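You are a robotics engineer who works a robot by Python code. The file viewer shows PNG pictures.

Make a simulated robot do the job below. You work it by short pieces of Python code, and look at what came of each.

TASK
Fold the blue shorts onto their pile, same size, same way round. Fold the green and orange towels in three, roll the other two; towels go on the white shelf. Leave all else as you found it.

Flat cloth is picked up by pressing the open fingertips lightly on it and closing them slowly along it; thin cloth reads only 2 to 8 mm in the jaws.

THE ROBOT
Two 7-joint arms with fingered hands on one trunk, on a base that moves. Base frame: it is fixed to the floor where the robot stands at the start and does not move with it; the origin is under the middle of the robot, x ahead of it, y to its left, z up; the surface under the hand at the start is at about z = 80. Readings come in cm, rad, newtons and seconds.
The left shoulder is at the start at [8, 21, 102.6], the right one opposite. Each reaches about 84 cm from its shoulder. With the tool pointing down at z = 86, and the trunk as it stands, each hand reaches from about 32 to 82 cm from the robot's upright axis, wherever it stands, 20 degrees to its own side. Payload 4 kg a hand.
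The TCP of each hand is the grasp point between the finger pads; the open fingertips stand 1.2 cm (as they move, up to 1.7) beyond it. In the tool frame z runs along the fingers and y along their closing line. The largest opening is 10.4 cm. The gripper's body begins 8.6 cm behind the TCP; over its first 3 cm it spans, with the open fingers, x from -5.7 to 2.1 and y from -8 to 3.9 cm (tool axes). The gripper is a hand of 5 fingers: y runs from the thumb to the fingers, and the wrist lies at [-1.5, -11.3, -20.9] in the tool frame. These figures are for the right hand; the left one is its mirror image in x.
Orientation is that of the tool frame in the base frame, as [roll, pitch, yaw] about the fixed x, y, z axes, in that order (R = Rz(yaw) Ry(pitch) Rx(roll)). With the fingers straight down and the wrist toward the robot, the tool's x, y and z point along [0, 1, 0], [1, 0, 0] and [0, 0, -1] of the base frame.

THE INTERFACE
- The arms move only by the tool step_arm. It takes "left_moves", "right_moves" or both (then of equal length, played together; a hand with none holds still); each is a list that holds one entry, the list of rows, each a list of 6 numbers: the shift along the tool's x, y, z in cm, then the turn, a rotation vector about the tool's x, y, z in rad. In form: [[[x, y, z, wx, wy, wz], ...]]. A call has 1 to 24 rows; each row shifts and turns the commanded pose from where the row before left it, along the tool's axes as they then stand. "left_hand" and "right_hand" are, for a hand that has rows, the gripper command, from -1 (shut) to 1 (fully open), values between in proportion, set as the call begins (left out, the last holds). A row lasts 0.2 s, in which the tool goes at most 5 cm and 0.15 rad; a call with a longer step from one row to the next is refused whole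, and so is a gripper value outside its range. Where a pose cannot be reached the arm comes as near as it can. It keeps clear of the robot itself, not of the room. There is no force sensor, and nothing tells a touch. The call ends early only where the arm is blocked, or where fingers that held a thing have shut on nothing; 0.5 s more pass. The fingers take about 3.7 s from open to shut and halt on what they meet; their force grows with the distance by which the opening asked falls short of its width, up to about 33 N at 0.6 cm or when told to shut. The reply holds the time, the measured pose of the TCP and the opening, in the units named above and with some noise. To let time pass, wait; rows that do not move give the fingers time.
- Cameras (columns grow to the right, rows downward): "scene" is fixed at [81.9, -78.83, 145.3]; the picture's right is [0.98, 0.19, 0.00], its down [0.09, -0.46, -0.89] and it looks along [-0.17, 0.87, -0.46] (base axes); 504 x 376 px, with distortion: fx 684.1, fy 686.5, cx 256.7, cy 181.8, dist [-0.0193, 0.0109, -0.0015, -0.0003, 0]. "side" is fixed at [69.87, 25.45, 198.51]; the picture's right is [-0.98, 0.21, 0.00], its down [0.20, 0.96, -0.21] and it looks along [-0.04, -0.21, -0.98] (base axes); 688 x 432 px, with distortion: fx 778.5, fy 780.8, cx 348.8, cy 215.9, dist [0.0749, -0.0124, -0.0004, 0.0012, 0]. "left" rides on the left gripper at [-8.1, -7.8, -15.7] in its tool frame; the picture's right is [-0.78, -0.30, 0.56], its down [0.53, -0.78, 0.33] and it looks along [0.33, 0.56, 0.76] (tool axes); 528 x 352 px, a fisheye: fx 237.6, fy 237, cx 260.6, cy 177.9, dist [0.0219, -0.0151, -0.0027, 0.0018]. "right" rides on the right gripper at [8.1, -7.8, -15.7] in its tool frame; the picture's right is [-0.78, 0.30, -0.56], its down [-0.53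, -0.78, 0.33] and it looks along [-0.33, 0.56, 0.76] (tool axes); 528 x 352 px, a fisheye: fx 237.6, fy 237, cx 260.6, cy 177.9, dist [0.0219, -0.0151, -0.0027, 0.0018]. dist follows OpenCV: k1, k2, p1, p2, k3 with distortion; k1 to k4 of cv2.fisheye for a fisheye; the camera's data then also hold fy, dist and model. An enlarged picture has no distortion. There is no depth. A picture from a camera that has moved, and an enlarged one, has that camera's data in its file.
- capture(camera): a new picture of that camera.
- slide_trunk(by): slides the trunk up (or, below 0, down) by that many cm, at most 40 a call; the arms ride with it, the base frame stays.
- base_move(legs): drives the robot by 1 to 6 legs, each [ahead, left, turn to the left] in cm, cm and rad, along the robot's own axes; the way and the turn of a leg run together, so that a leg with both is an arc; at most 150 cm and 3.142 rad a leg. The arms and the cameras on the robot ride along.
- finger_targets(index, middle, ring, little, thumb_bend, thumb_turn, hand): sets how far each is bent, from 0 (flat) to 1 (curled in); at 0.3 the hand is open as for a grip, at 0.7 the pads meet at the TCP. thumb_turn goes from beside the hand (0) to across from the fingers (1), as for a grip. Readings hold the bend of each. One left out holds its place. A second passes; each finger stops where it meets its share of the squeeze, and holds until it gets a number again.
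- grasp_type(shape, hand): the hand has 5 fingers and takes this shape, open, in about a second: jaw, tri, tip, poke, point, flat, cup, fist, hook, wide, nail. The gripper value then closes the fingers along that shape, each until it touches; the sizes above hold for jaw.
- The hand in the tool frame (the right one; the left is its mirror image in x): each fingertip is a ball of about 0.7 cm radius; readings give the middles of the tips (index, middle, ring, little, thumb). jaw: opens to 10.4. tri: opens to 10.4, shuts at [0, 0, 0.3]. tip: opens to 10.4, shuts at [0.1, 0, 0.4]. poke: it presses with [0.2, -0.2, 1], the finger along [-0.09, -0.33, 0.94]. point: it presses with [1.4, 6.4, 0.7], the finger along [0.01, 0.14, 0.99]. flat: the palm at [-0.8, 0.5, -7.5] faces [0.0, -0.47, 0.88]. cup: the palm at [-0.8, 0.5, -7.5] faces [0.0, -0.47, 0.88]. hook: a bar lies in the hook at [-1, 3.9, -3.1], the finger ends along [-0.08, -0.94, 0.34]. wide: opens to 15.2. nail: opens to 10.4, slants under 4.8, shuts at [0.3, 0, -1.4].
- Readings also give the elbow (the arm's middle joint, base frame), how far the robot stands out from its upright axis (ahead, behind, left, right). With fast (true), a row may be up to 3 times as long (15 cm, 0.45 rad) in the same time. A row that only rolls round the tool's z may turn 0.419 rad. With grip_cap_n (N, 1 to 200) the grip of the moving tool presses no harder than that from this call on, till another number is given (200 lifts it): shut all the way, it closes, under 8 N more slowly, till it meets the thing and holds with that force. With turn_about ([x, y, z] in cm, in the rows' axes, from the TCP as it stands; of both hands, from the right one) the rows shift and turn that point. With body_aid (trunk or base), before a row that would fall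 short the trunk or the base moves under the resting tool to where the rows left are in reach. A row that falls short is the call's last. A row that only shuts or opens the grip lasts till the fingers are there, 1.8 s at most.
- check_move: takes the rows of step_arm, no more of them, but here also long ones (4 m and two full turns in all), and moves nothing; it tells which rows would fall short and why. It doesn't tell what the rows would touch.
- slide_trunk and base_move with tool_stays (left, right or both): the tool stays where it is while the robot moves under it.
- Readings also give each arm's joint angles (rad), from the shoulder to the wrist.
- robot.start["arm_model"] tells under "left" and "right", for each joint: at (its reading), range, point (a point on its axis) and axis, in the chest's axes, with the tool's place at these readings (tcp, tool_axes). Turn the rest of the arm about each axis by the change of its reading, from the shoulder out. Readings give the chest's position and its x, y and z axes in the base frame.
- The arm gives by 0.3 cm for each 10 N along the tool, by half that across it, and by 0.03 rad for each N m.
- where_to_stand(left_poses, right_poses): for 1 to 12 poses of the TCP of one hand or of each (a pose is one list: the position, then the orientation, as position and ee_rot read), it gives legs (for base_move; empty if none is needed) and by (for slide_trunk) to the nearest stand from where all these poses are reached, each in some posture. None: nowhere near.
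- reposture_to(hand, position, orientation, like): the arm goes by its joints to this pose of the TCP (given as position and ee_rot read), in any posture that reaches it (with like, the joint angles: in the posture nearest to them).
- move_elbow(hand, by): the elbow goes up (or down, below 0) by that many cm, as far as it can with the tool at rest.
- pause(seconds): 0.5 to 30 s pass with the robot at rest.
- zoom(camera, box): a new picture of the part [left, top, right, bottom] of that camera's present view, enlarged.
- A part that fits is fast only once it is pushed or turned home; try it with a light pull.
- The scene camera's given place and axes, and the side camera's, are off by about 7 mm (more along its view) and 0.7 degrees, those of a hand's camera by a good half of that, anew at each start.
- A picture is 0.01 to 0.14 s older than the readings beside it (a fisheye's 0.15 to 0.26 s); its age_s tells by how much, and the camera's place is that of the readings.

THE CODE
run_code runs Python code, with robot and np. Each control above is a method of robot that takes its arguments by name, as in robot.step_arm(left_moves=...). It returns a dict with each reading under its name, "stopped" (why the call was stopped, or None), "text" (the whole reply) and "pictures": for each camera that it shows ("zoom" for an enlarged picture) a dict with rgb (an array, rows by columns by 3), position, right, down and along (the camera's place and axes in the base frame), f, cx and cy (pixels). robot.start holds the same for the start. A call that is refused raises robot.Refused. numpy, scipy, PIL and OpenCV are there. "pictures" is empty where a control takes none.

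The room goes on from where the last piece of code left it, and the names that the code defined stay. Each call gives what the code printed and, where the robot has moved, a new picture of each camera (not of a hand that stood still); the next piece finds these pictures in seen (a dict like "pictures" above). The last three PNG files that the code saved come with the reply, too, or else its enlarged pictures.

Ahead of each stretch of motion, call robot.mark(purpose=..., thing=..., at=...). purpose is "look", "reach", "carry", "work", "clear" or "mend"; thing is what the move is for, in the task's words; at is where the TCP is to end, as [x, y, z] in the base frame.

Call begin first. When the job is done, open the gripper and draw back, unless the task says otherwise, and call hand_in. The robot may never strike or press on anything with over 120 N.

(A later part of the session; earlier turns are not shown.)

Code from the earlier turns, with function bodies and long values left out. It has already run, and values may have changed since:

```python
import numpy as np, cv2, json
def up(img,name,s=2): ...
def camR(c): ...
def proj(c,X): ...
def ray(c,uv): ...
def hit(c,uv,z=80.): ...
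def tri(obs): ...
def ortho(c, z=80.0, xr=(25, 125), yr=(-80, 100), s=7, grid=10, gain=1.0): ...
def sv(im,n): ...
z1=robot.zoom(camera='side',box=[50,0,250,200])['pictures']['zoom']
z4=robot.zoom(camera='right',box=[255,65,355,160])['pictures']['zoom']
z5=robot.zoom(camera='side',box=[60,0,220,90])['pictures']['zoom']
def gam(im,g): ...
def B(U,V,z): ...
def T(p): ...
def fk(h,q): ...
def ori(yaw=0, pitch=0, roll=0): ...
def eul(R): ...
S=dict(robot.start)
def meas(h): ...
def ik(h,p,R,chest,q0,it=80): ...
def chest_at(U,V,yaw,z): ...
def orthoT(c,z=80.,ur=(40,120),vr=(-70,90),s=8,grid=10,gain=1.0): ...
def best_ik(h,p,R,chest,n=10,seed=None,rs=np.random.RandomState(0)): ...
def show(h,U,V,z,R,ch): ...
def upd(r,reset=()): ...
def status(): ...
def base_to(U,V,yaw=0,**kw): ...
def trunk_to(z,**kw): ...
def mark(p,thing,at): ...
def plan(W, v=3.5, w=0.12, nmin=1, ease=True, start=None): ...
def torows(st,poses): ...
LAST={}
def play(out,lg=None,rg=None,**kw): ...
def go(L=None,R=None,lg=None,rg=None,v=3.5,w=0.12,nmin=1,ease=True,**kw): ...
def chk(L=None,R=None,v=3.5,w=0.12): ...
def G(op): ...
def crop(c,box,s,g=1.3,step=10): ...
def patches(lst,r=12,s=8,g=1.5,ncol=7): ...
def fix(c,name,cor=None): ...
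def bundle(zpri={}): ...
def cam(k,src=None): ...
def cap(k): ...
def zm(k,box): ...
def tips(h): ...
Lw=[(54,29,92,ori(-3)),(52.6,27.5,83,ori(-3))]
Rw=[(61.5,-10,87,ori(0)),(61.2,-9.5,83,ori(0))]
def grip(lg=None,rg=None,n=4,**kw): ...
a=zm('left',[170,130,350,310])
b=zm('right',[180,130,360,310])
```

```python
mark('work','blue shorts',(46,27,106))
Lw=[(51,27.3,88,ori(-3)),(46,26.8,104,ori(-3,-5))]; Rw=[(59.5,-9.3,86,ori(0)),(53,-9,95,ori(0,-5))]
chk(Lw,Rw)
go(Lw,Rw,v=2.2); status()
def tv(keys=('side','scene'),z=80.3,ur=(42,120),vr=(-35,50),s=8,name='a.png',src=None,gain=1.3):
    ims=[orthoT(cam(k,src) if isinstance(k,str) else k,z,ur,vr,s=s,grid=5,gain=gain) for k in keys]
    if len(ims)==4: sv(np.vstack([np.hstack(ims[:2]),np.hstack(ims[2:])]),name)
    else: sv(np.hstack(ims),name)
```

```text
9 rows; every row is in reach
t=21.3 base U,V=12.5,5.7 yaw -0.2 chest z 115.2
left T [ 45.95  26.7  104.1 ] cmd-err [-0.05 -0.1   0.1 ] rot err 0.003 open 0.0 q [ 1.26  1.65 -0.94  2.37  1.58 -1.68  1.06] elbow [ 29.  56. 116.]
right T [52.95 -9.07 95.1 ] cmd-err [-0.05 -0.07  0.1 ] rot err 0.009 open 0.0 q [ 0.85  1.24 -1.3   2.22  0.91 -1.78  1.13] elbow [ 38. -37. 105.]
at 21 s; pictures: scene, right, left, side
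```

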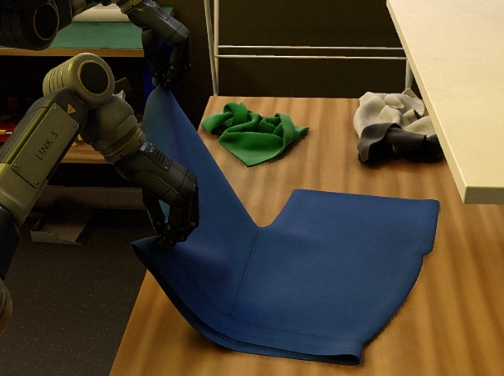

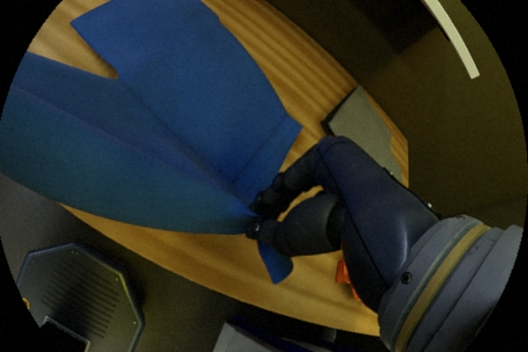

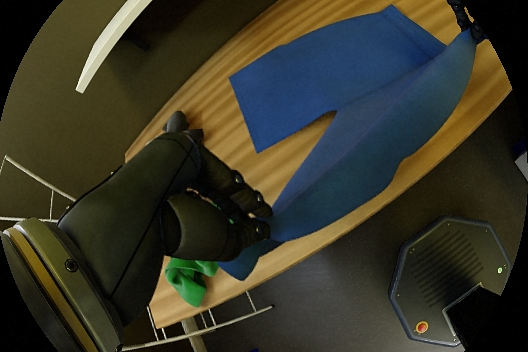

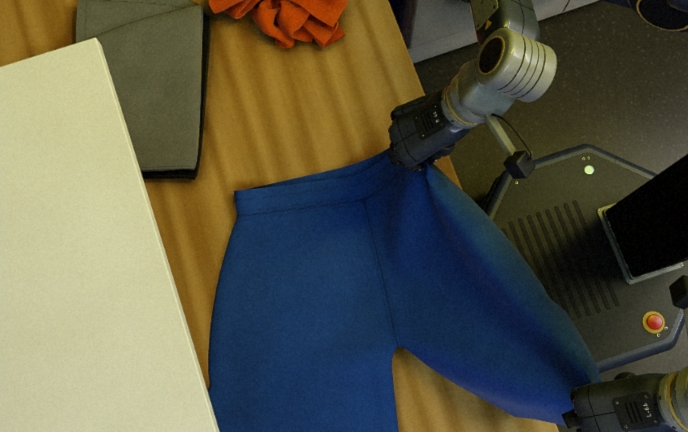

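```python
tv(('side','scene','left','right'),ur=(42,110),vr=(-30,45),s=9)
```

```text
at 21 s; pictures: a.png
```

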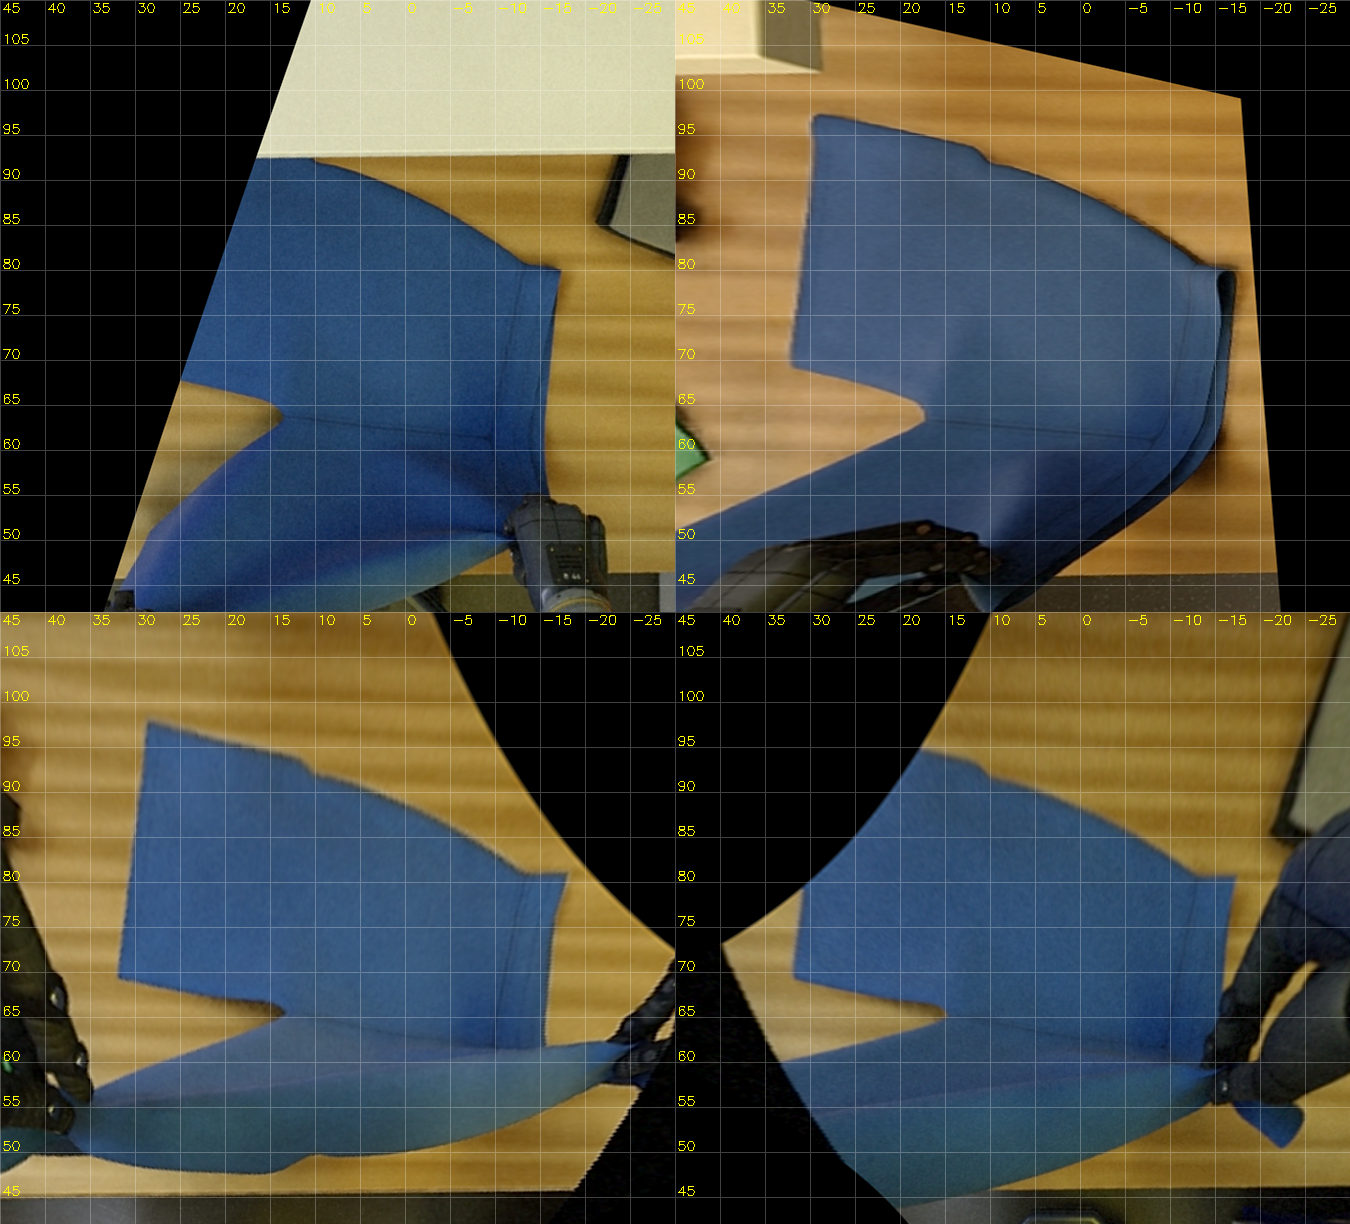

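```python
mark('work','blue shorts',(91,24.4,82.8))
base_to(20,5.7,0); status()
Lw=[(65.3,26.3,105.3,ori(-4,-5)),(79,25.3,100,ori(-5,-8)),(88,24.6,89,ori(-6,-10)),(91,24.4,83,ori(-6,-10))]
Rw=[(63,-9.3,94.7,ori(-1,-5)),(69.5,-9.8,91.3,ori(-3,-10)),(74,-10.1,86,ori(-5,-14)),(75.8,-10.3,83,ori(-6,-15))]
chk(Lw,Rw)
```

```text
t=23.6 base U,V=20.2,6.2 yaw -0.1 chest z 115.2
left T [ 53.28  26.84 104.13] cmd-err [0. 0. 0.] rot err 0.000 open 0.0 q [ 1.26  1.65 -0.94  2.37  1.59 -1.69  1.06] elbow [ 36.  56. 116.]
right T [60.43 -8.88 95.08] cmd-err [0. 0. 0.] rot err 0.000 open 0.0 q [ 0.85  1.24 -1.31  2.22  0.91 -1.78  1.13] elbow [ 45. -37. 105.]
16 rows; every row is in reach
at 24 s; pictures: scene, right, left, side
```

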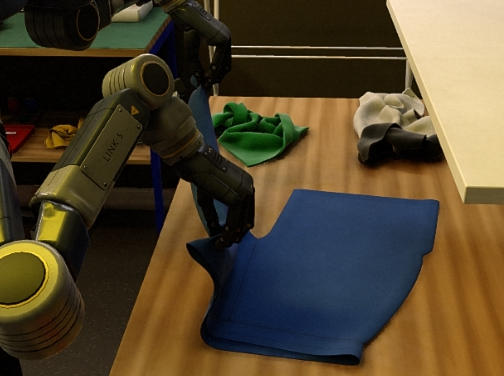

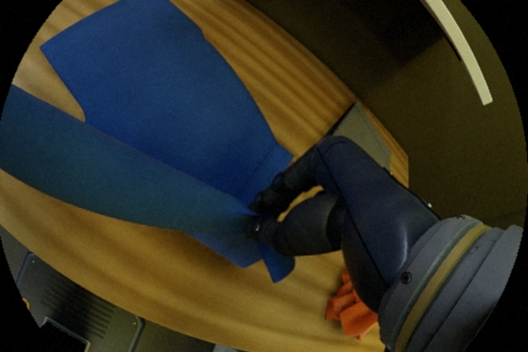

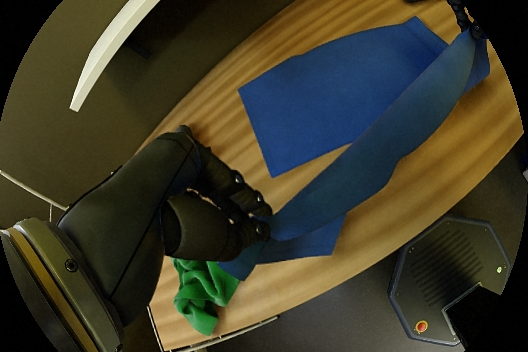

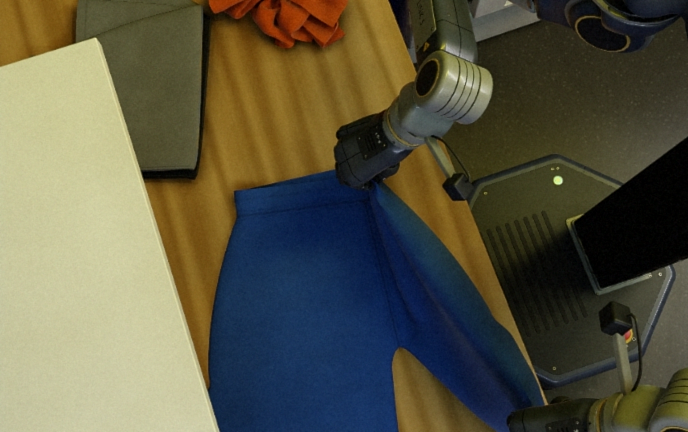

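```python
go(Lw,Rw,v=2.8); status()
tv(('side','scene','left','right'),z=80.8,ur=(42,110),vr=(-30,45),s=9)
```

```text
t=29.5 base U,V=20.2,6.2 yaw -0.1 chest z 115.2
left T [90.98 24.25 82.98] cmd-err [-0.02 -0.15 -0.02] rot err 0.004 open 0.0 q [ 0.31  1.34 -1.42  0.63  1.21 -1.01  0.25] elbow [ 56.  38. 108.]
right T [ 75.81 -10.26  83.02] cmd-err [0.01 0.04 0.02] rot err 0.005 open 0.0 q [ 0.63  1.14 -1.4   1.43  0.84 -1.41  0.85] elbow [ 49. -33. 102.]
at 30 s; pictures: scene, right, left, side, a.png
```

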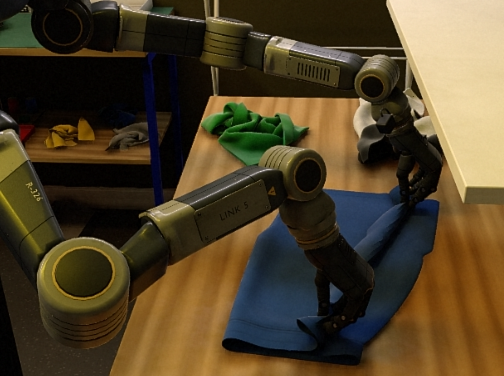

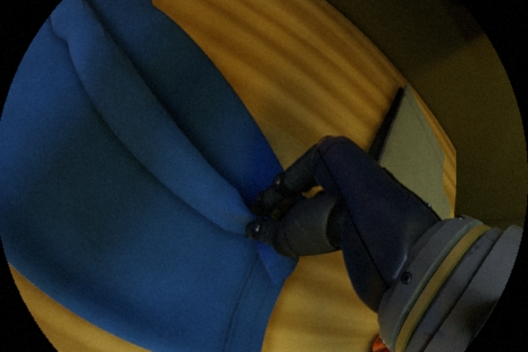

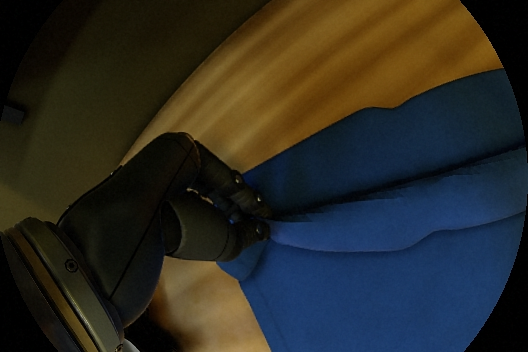

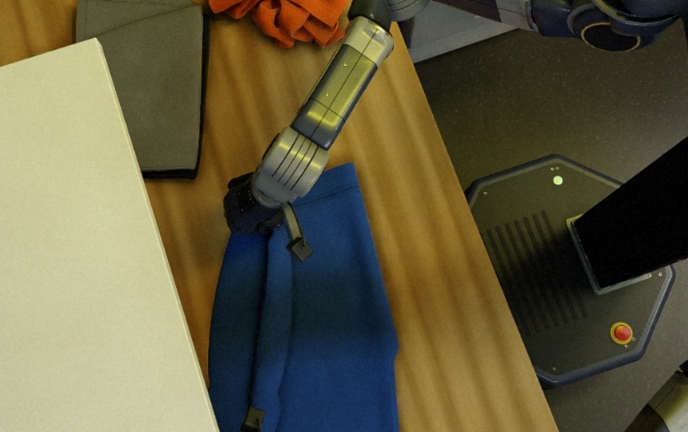

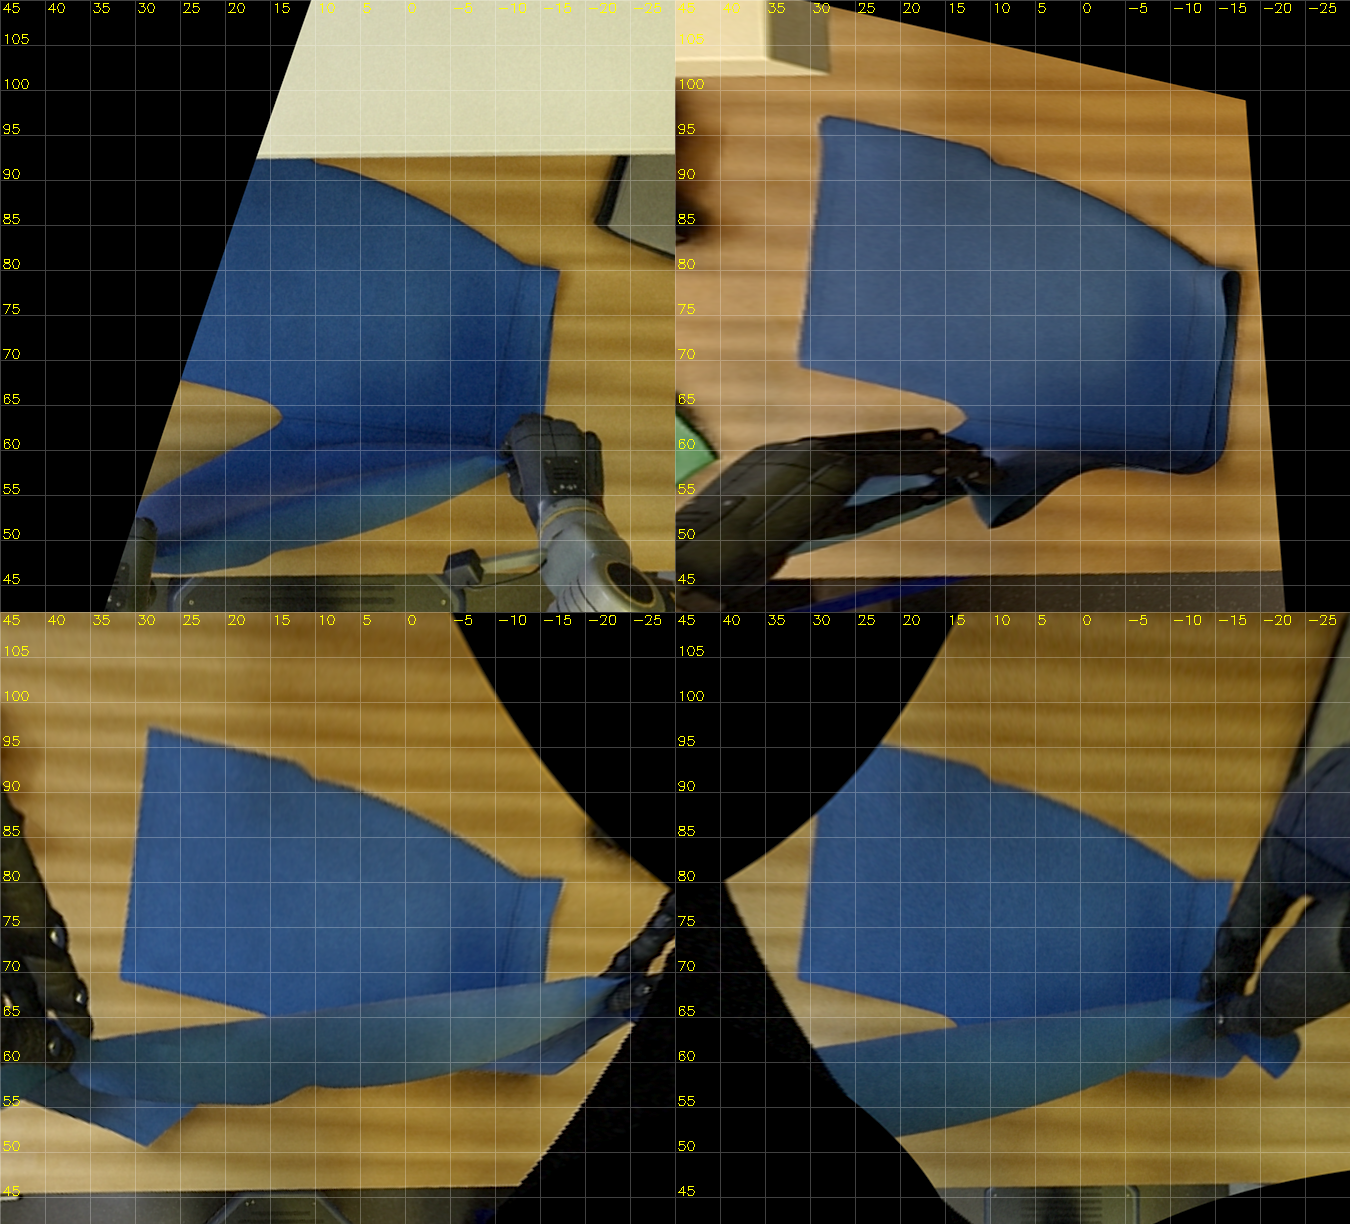

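```python
def tv(keys=('side','scene'),z=80.3,ur=(42,120),vr=(-35,50),s=8,name='a.png',gain=1.3):
    ims=[orthoT(cap(k) if isinstance(k,str) else k,z,ur,vr,s=s,grid=5,gain=gain) for k in keys]
    if len(ims)==4: sv(np.vstack([np.hstack(ims[:2]),np.hstack(ims[2:])]),name)
    else: sv(np.hstack(ims),name)
def zs(lst,name='b.png',g=1.6):
    cs=[zm(k,b) for k,b in lst]; H=max(c['rgb'].shape[0] for c in cs)
    sv(np.hstack([np.pad(gam(c['rgb'],g),((0,H-c['rgb'].shape[0]),(0,0),(0,0))) for c in cs]),name); return cs
tv(('side','scene'),z=80.8,ur=(50,105),vr=(-25,40),s=10)
_=zs([('scene',[215,270,400,376]),('left',[170,130,350,310]),('right',[180,130,360,310])])
```

```text
at 31 s; pictures: a.png, b.png
```

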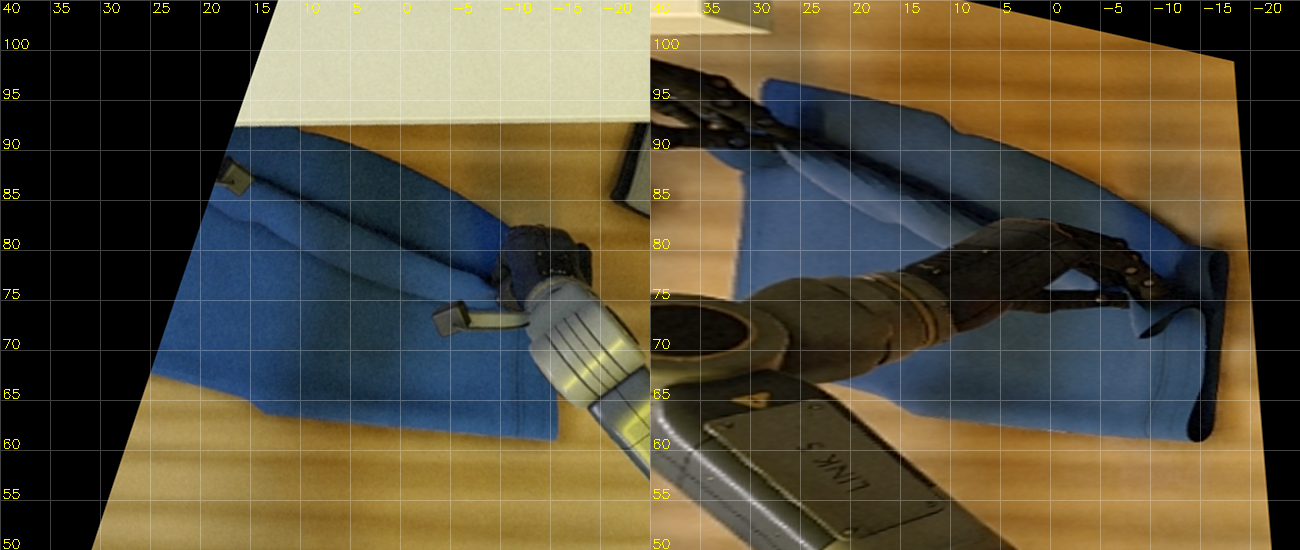

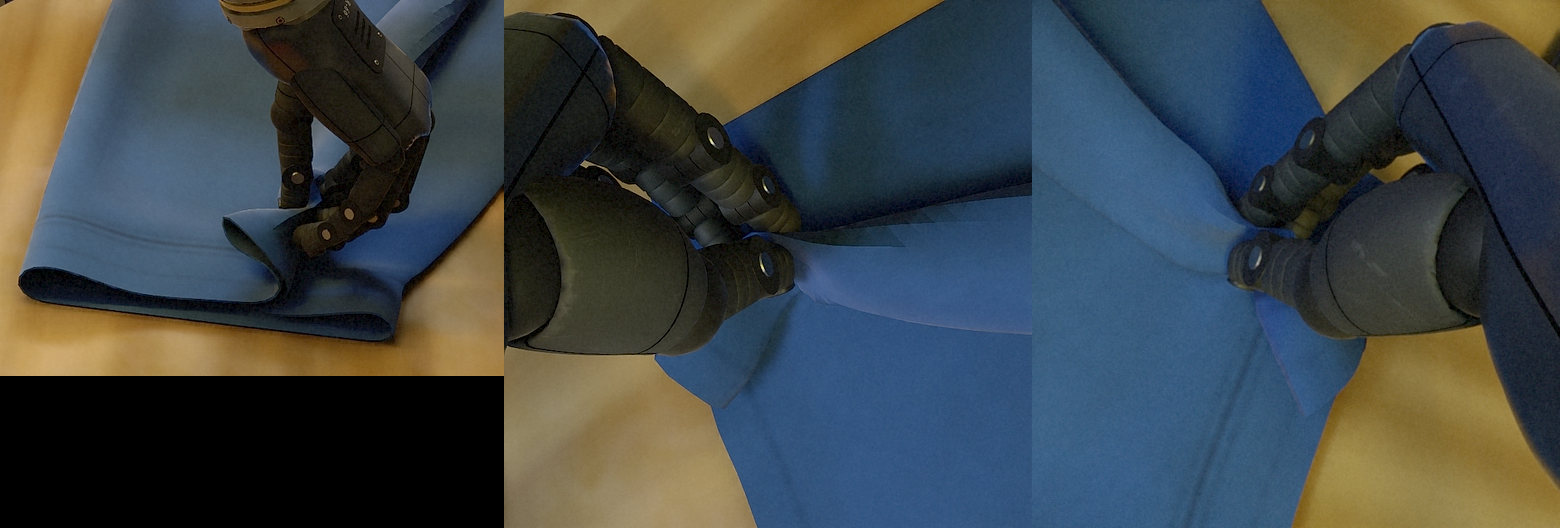

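```python
mark('clear','blue shorts',(96,24,87))
grip(G(4),G(4),1)
a=zm('scene',[215,180,450,376])
go([(95,24,83.2,ori(-6,3)),(97.5,23.7,85,ori(-6,14))],[(79.8,-10.7,83.4,ori(-6,-3)),(82.5,-11,85.5,ori(-6,8))],v=1.5); status()
b=zm('scene',[215,180,450,376]); sv(np.hstack([gam(a['rgb'],1.5),gam(b['rgb'],1.5)]),'a.png')
```

```text
t=34.5 base U,V=20.2,6.2 yaw -0.1 chest z 115.2
left T [97.49 23.58 84.97] cmd-err [-0.01 -0.12 -0.03] rot err 0.008 open 4.03 q [ 0.38  1.29 -1.48  0.74  0.94 -0.58  0.49] elbow [ 54.  40. 107.]
right T [ 82.55 -10.95  85.51] cmd-err [0.05 0.05 0.01] rot err 0.002 open 3.95 q [ 0.67  1.12 -1.46  1.5   0.47 -1.16  1.  ] elbow [ 48. -33. 102.]
at 35 s; pictures: scene, right, left, side, a.png
```

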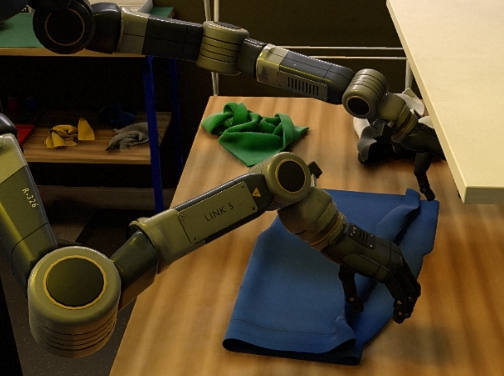

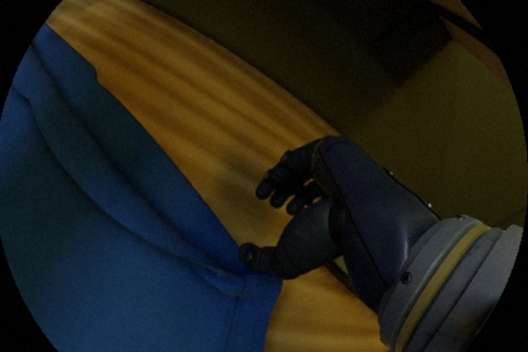

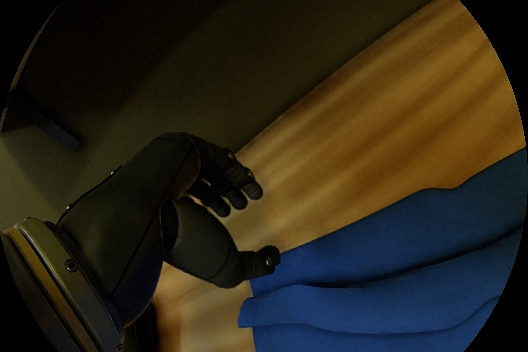

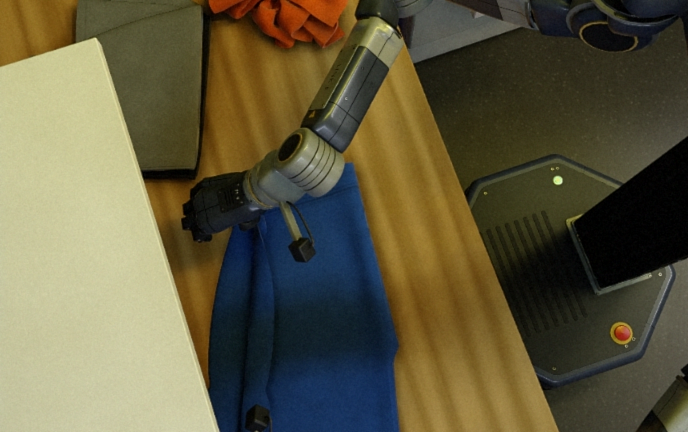

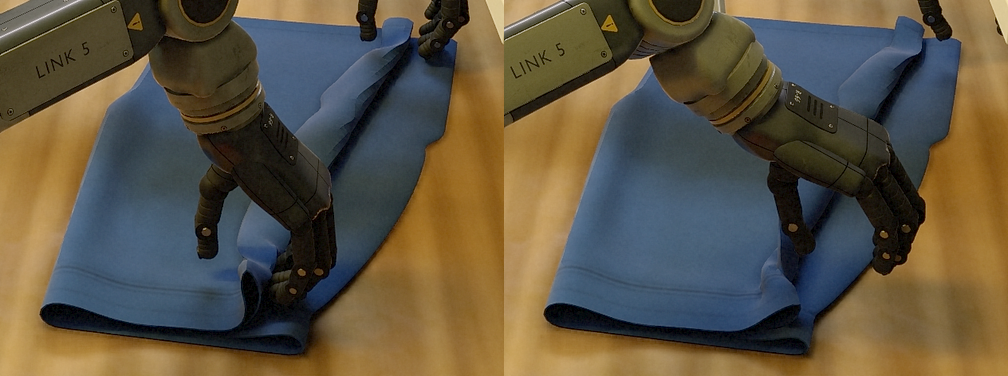

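```python
tv(('side','scene','left','right'),z=81.5,ur=(55,105),vr=(-22,38),s=11,gain=1.8)
_=zs([('scene',[340,175,450,290]),('left',[200,220,400,352]),('right',[20,60,300,330])],g=2)
```

```text
at 35 s; pictures: a.png, b.png
```

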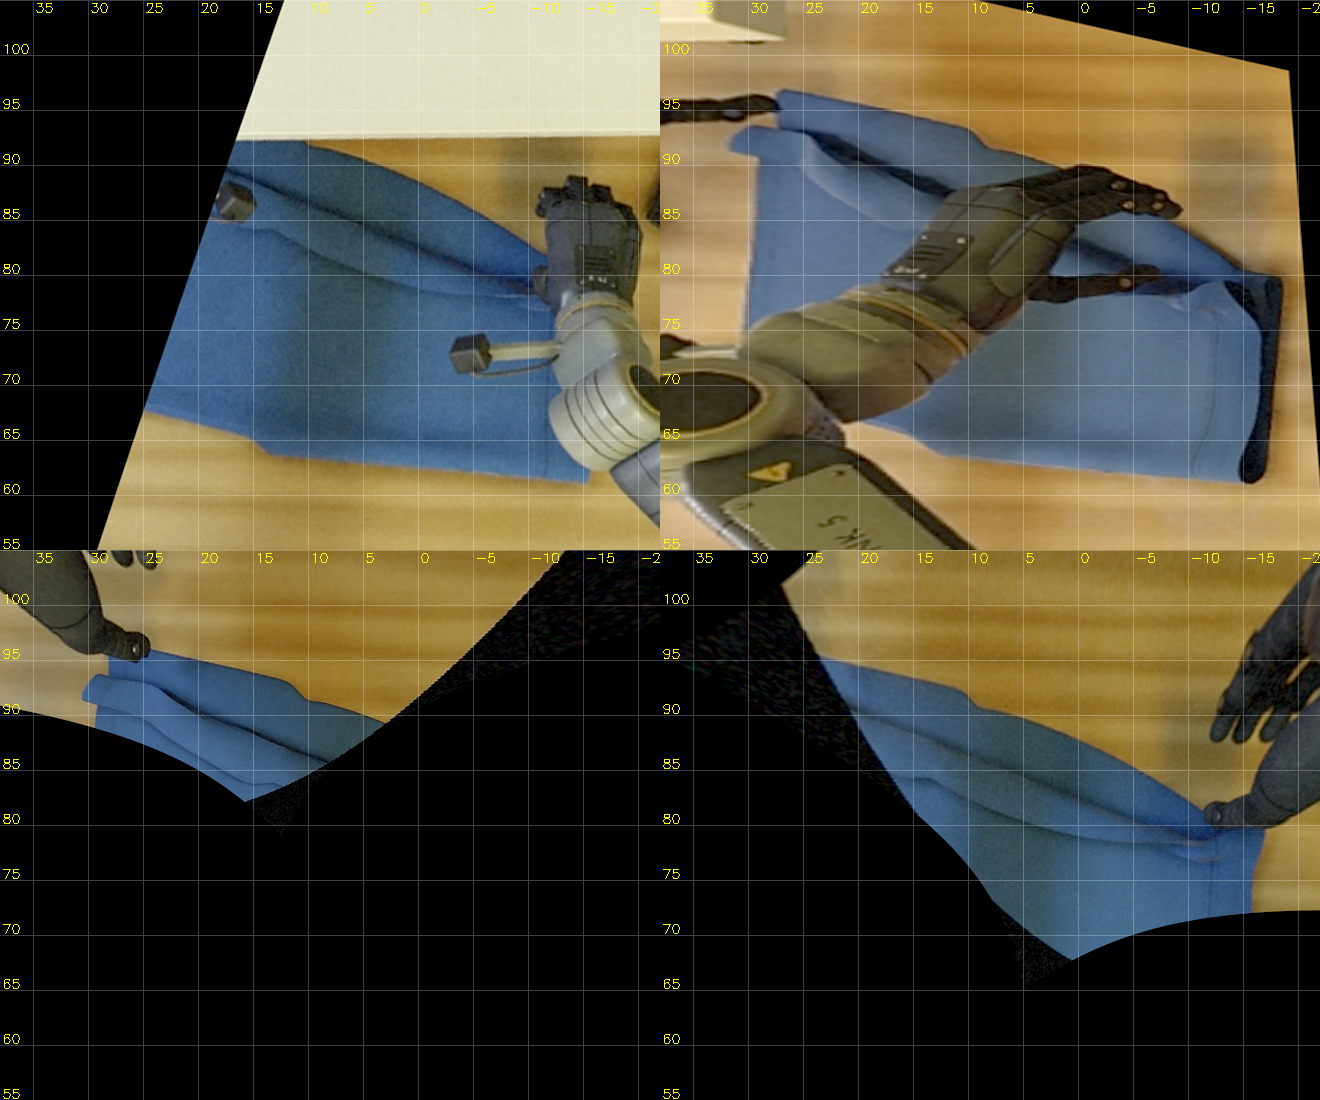

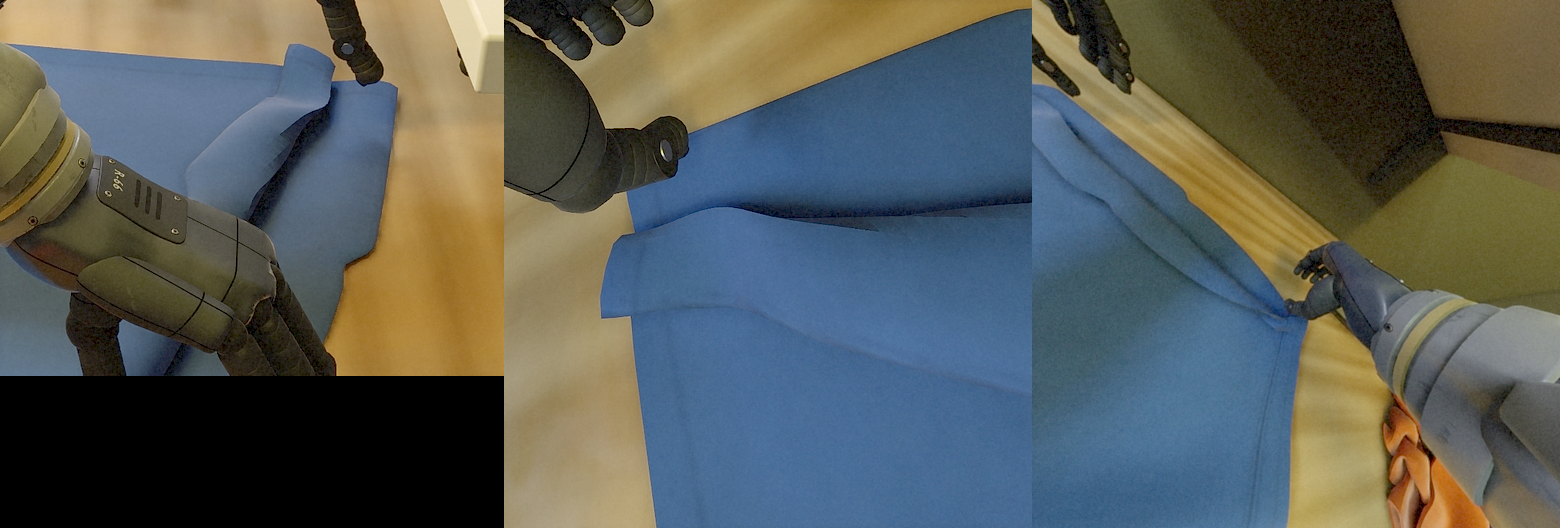

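```python
mark('mend','blue shorts',(97,12,86))
Lw=[(93,20,87.5,ori(-10,20)),(85,15.5,87,ori(-14,25)),(83,15,83.1,ori(-14,25))]
Rw=[(81,-14,91,ori(3,5)),(72,-24,97,ori(20,0)),(68,-30,97,ori(30,0))]
chk(Lw,Rw)
go(Lw,Rw,v=3); print(tips('left'))
go([(90,13.4,83.1,ori(-14,25)),(95,12.2,83.3,ori(-14,25)),(97,11.8,85.5,ori(-14,25))],v=1.6); status()
_=zs([('scene',[300,175,450,376]),('side',[180,150,420,432])],g=1.6)
```

```text
10 rows; every row is in reach
[[85.3  13.66 83.83]
 [85.77 15.27 83.8 ]
 [86.14 16.85 84.32]
 [86.03 18.36 85.38]
 [80.57 15.46 81.67]]
t=41.7 base U,V=20.2,6.2 yaw -0.1 chest z 115.2
left T [96.99 11.75 85.41] cmd-err [-0.01 -0.05 -0.09] rot err 0.005 open 4.03 q [ 0.25  1.22 -1.49  0.83  0.48 -0.45  0.88] elbow [ 55.  36. 105.]
right T [ 68.02 -29.97  96.91] cmd-err [ 0.02  0.03 -0.09] rot err 0.006 open 3.95 q [ 1.38  1.28 -1.19  1.66  1.52 -1.35 -0.34] elbow [ 32. -43. 106.]
at 42 s; pictures: scene, right, left, side, b.png
```

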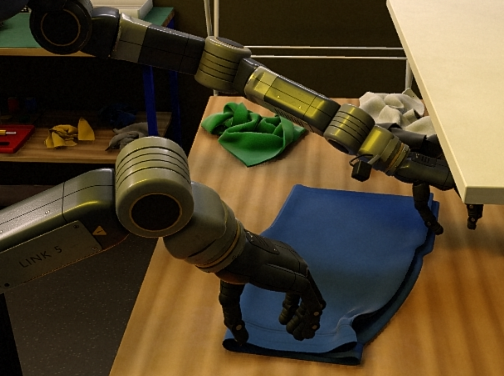

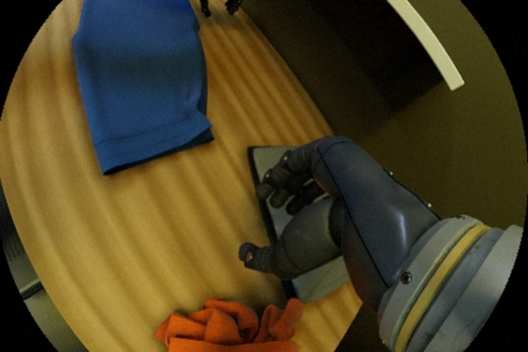

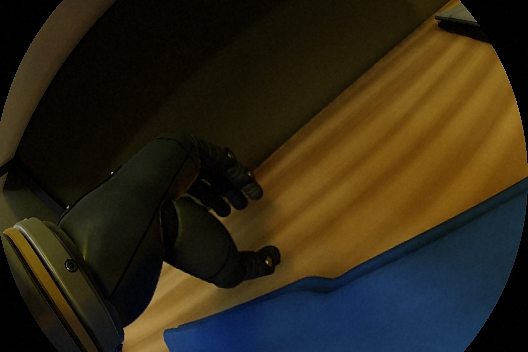

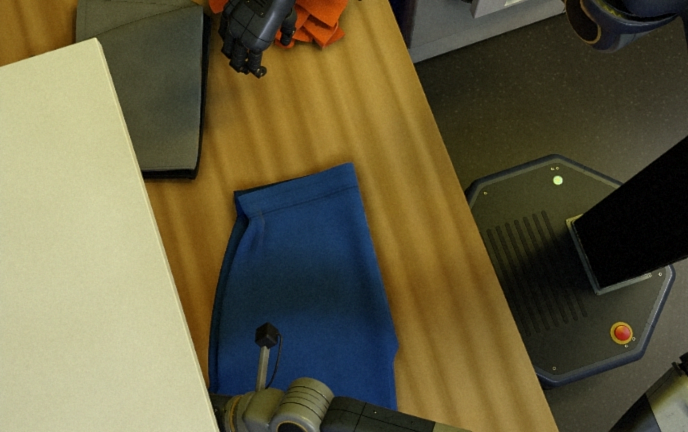

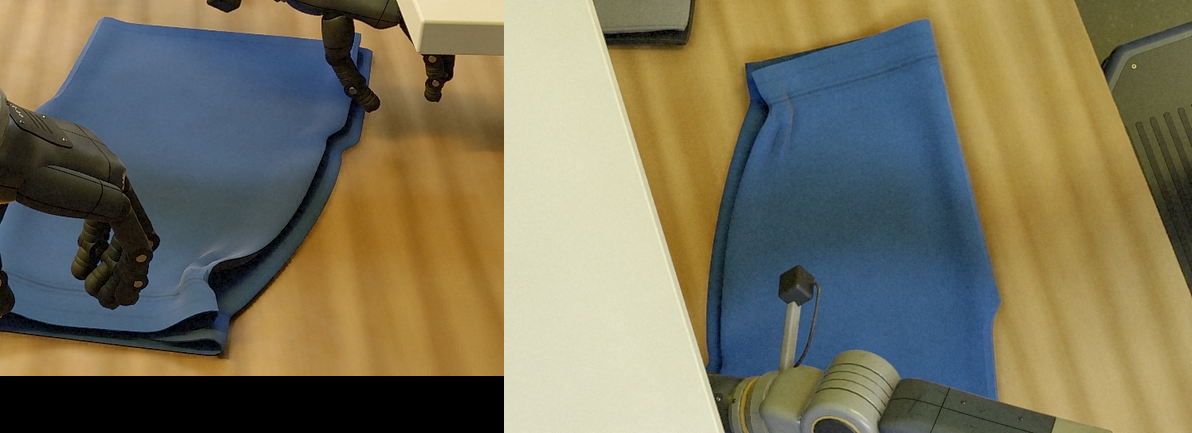

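```python
zr=zm('right',[225,120,385,320]); sv(cv2.resize(gam(zr['rgb'],1.7),None,fx=1.5,fy=1.5,interpolation=cv2.INTER_CUBIC),'b.png')
z1f=fix(z1,'side'); z4f=fix(z4,'right'); z5f=fix(z5,'side')
X,e=tri([(z1f,(418,365)),(z4f,(130/2,610/2))]); print('grey near-left',T(X),e)
X,e=tri([(z1f,(420,387)),(z4f,(62/2,615/2))]); print('dark near-left',T(X),e)
zt=82.6
sv(np.hstack([orthoT(c,zt,(68,118),(-62,-15),s=10,grid=5,gain=1.6) for c in (z1f,z4f,zr)]),'a.png')
```

```text
grey near-left [ 84.49 -21.79  82.74] [0.0, 0.0]
dark near-left [ 85.   -20.85  80.96] [0.07, 0.07]
at 42 s; pictures: b.png, a.png
```

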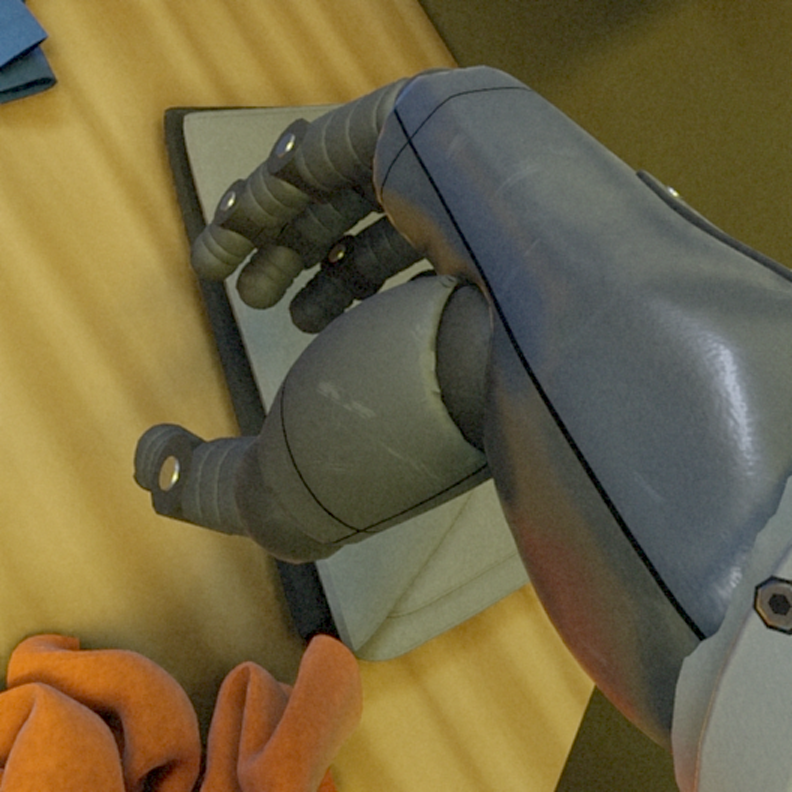

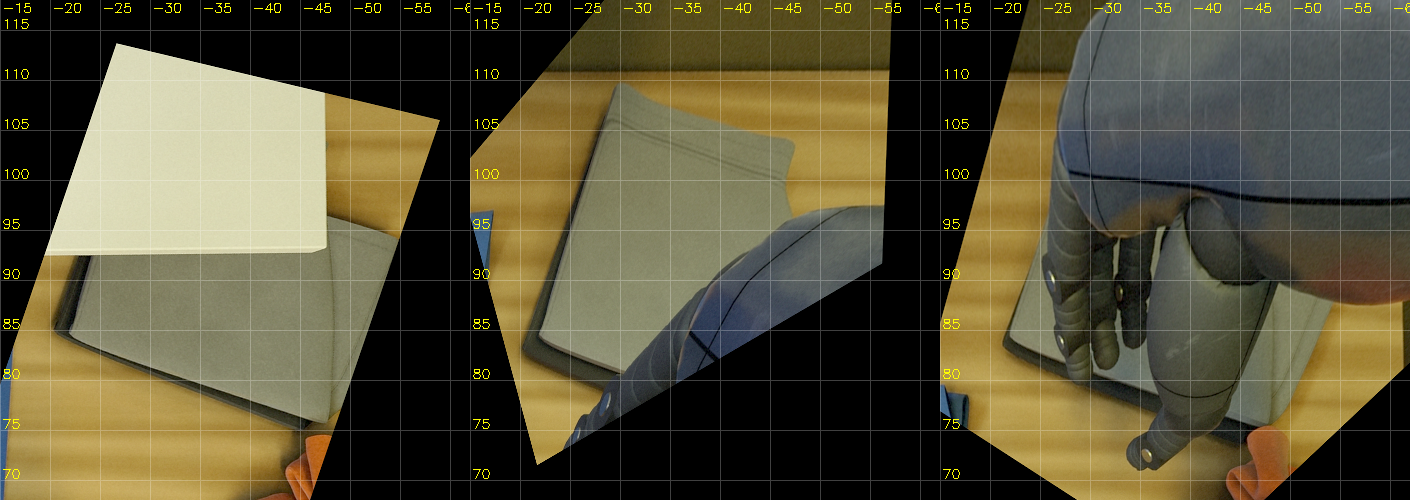

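```python
zz=zm('side',[200,140,400,280]); zq=zm('right',[80,90,230,200]); zc=zm('scene',[215,290,400,376])
sv(np.hstack([orthoT(c,80.8,(56,86),(-24,-4),s=22,grid=2,gain=1.6) for c in (zz,zq,zc)]),'a.png')
sv(np.hstack([gam(zq['rgb'][:376],1.8),gam(zc['rgb'],1.8)]),'b.png')
Lw=[(88,5,89,ori(-35,15)),(75,-9,89,ori(-80,3)),(71.3,-13.8,84,ori(-96,0))]
chk(Lw+[(71.3,-13.8,81,ori(-96,0)),(73.5,8,102,ori(-96,10)),(76,30,84,ori(-96,25))])
```

```text
32 rows; every row is in reach
at 42 s; pictures: scene, side, a.png, b.png
```

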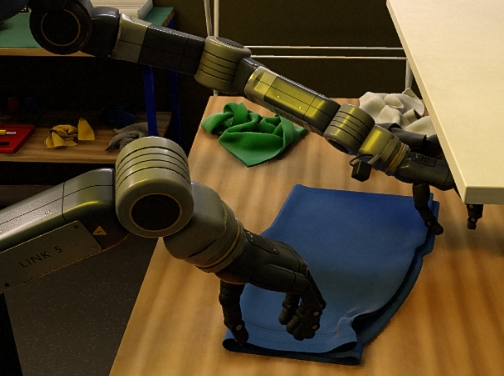

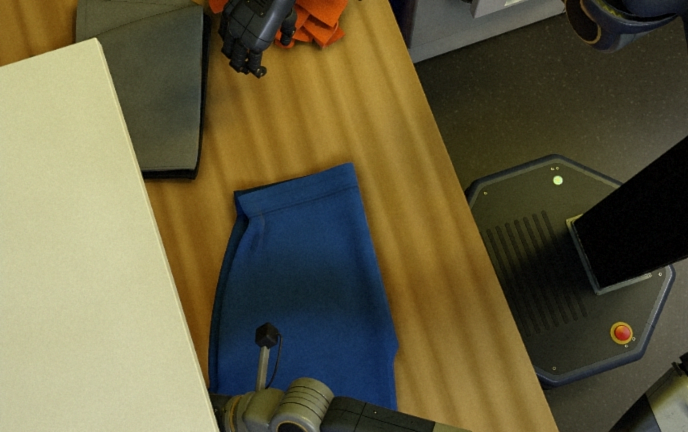

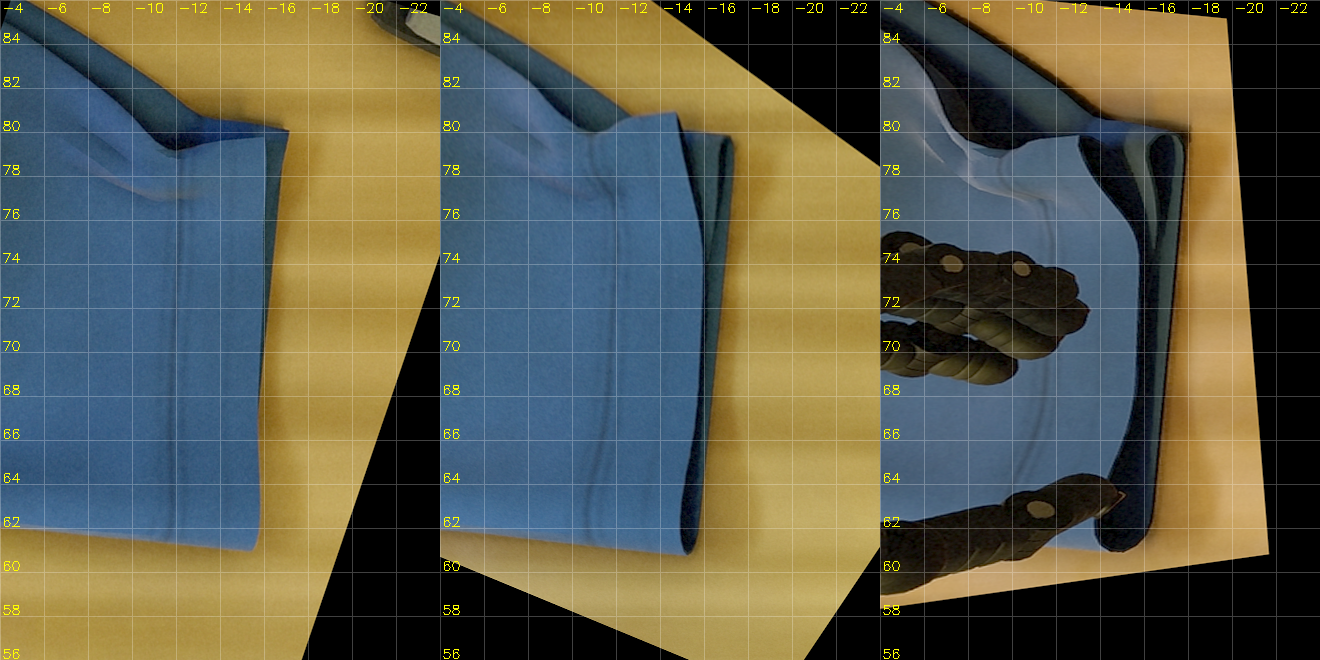

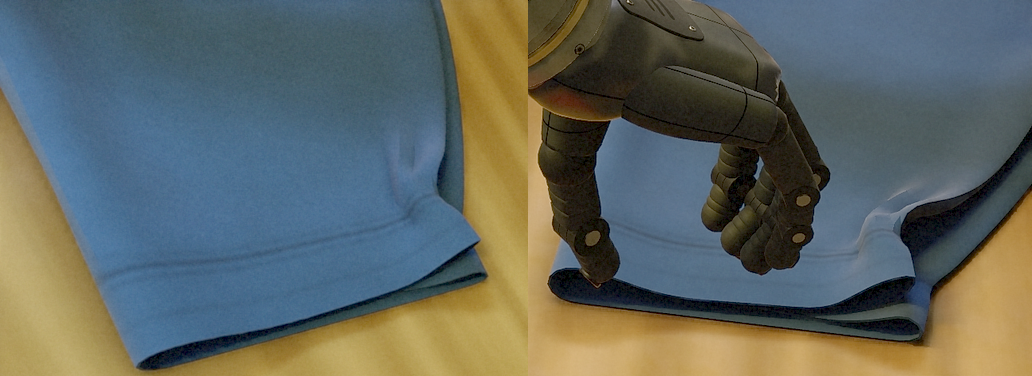

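```python
mark('reach','blue shorts',(71.5,-14.3,81))
Lw=[(88,5,89,ori(-35,15)),(75,-10,89,ori(-80,3)),(71.6,-14.3,84.5,ori(-94,0)),(71.6,-14.3,83,ori(-94,0))]
Rw=[(68,-32,98,ori(45,0)),(69,-34,99,ori(65,0)),(70,-35,99,ori(75,0)),(70,-35,99,ori(76,0))]
chk(Lw,Rw)
if go(Lw,Rw,lg=G(5),rg=G(6),v=3): 
    go([(71.6,-14.3,80.9)],v=1,nmin=3)
status(); print(tips('left'))
_=zs([('scene',[215,270,400,376]),('left',[170,130,350,310]),('right',[120,50,300,200])])
```

```text
15 rows; every row is in reach
t=46.6 base U,V=20.2,6.2 yaw -0.1 chest z 115.2
left T [ 71.53 -14.49  81.49] cmd-err [-0.07 -0.19  0.59] rot err 0.004 open 4.9 q [-0.28  1.28 -1.42  0.61  1.79 -0.99 -0.94] elbow [ 56.  21. 106.]
right T [ 69.95 -34.98  98.94] cmd-err [-0.05  0.02 -0.06] rot err 0.003 open 6.08 q [ 1.09  1.43 -1.09  0.98  1.83 -1.79 -1.36] elbow [ 40. -42. 110.]
[[ 70.71 -17.64  81.07]
 [ 72.36 -17.7   81.04]
 [ 74.05 -17.89  81.48]
 [ 75.49 -18.16  82.64]
 [ 71.77 -11.22  81.26]]
at 47 s; pictures: scene, right, left, side, b.png
```

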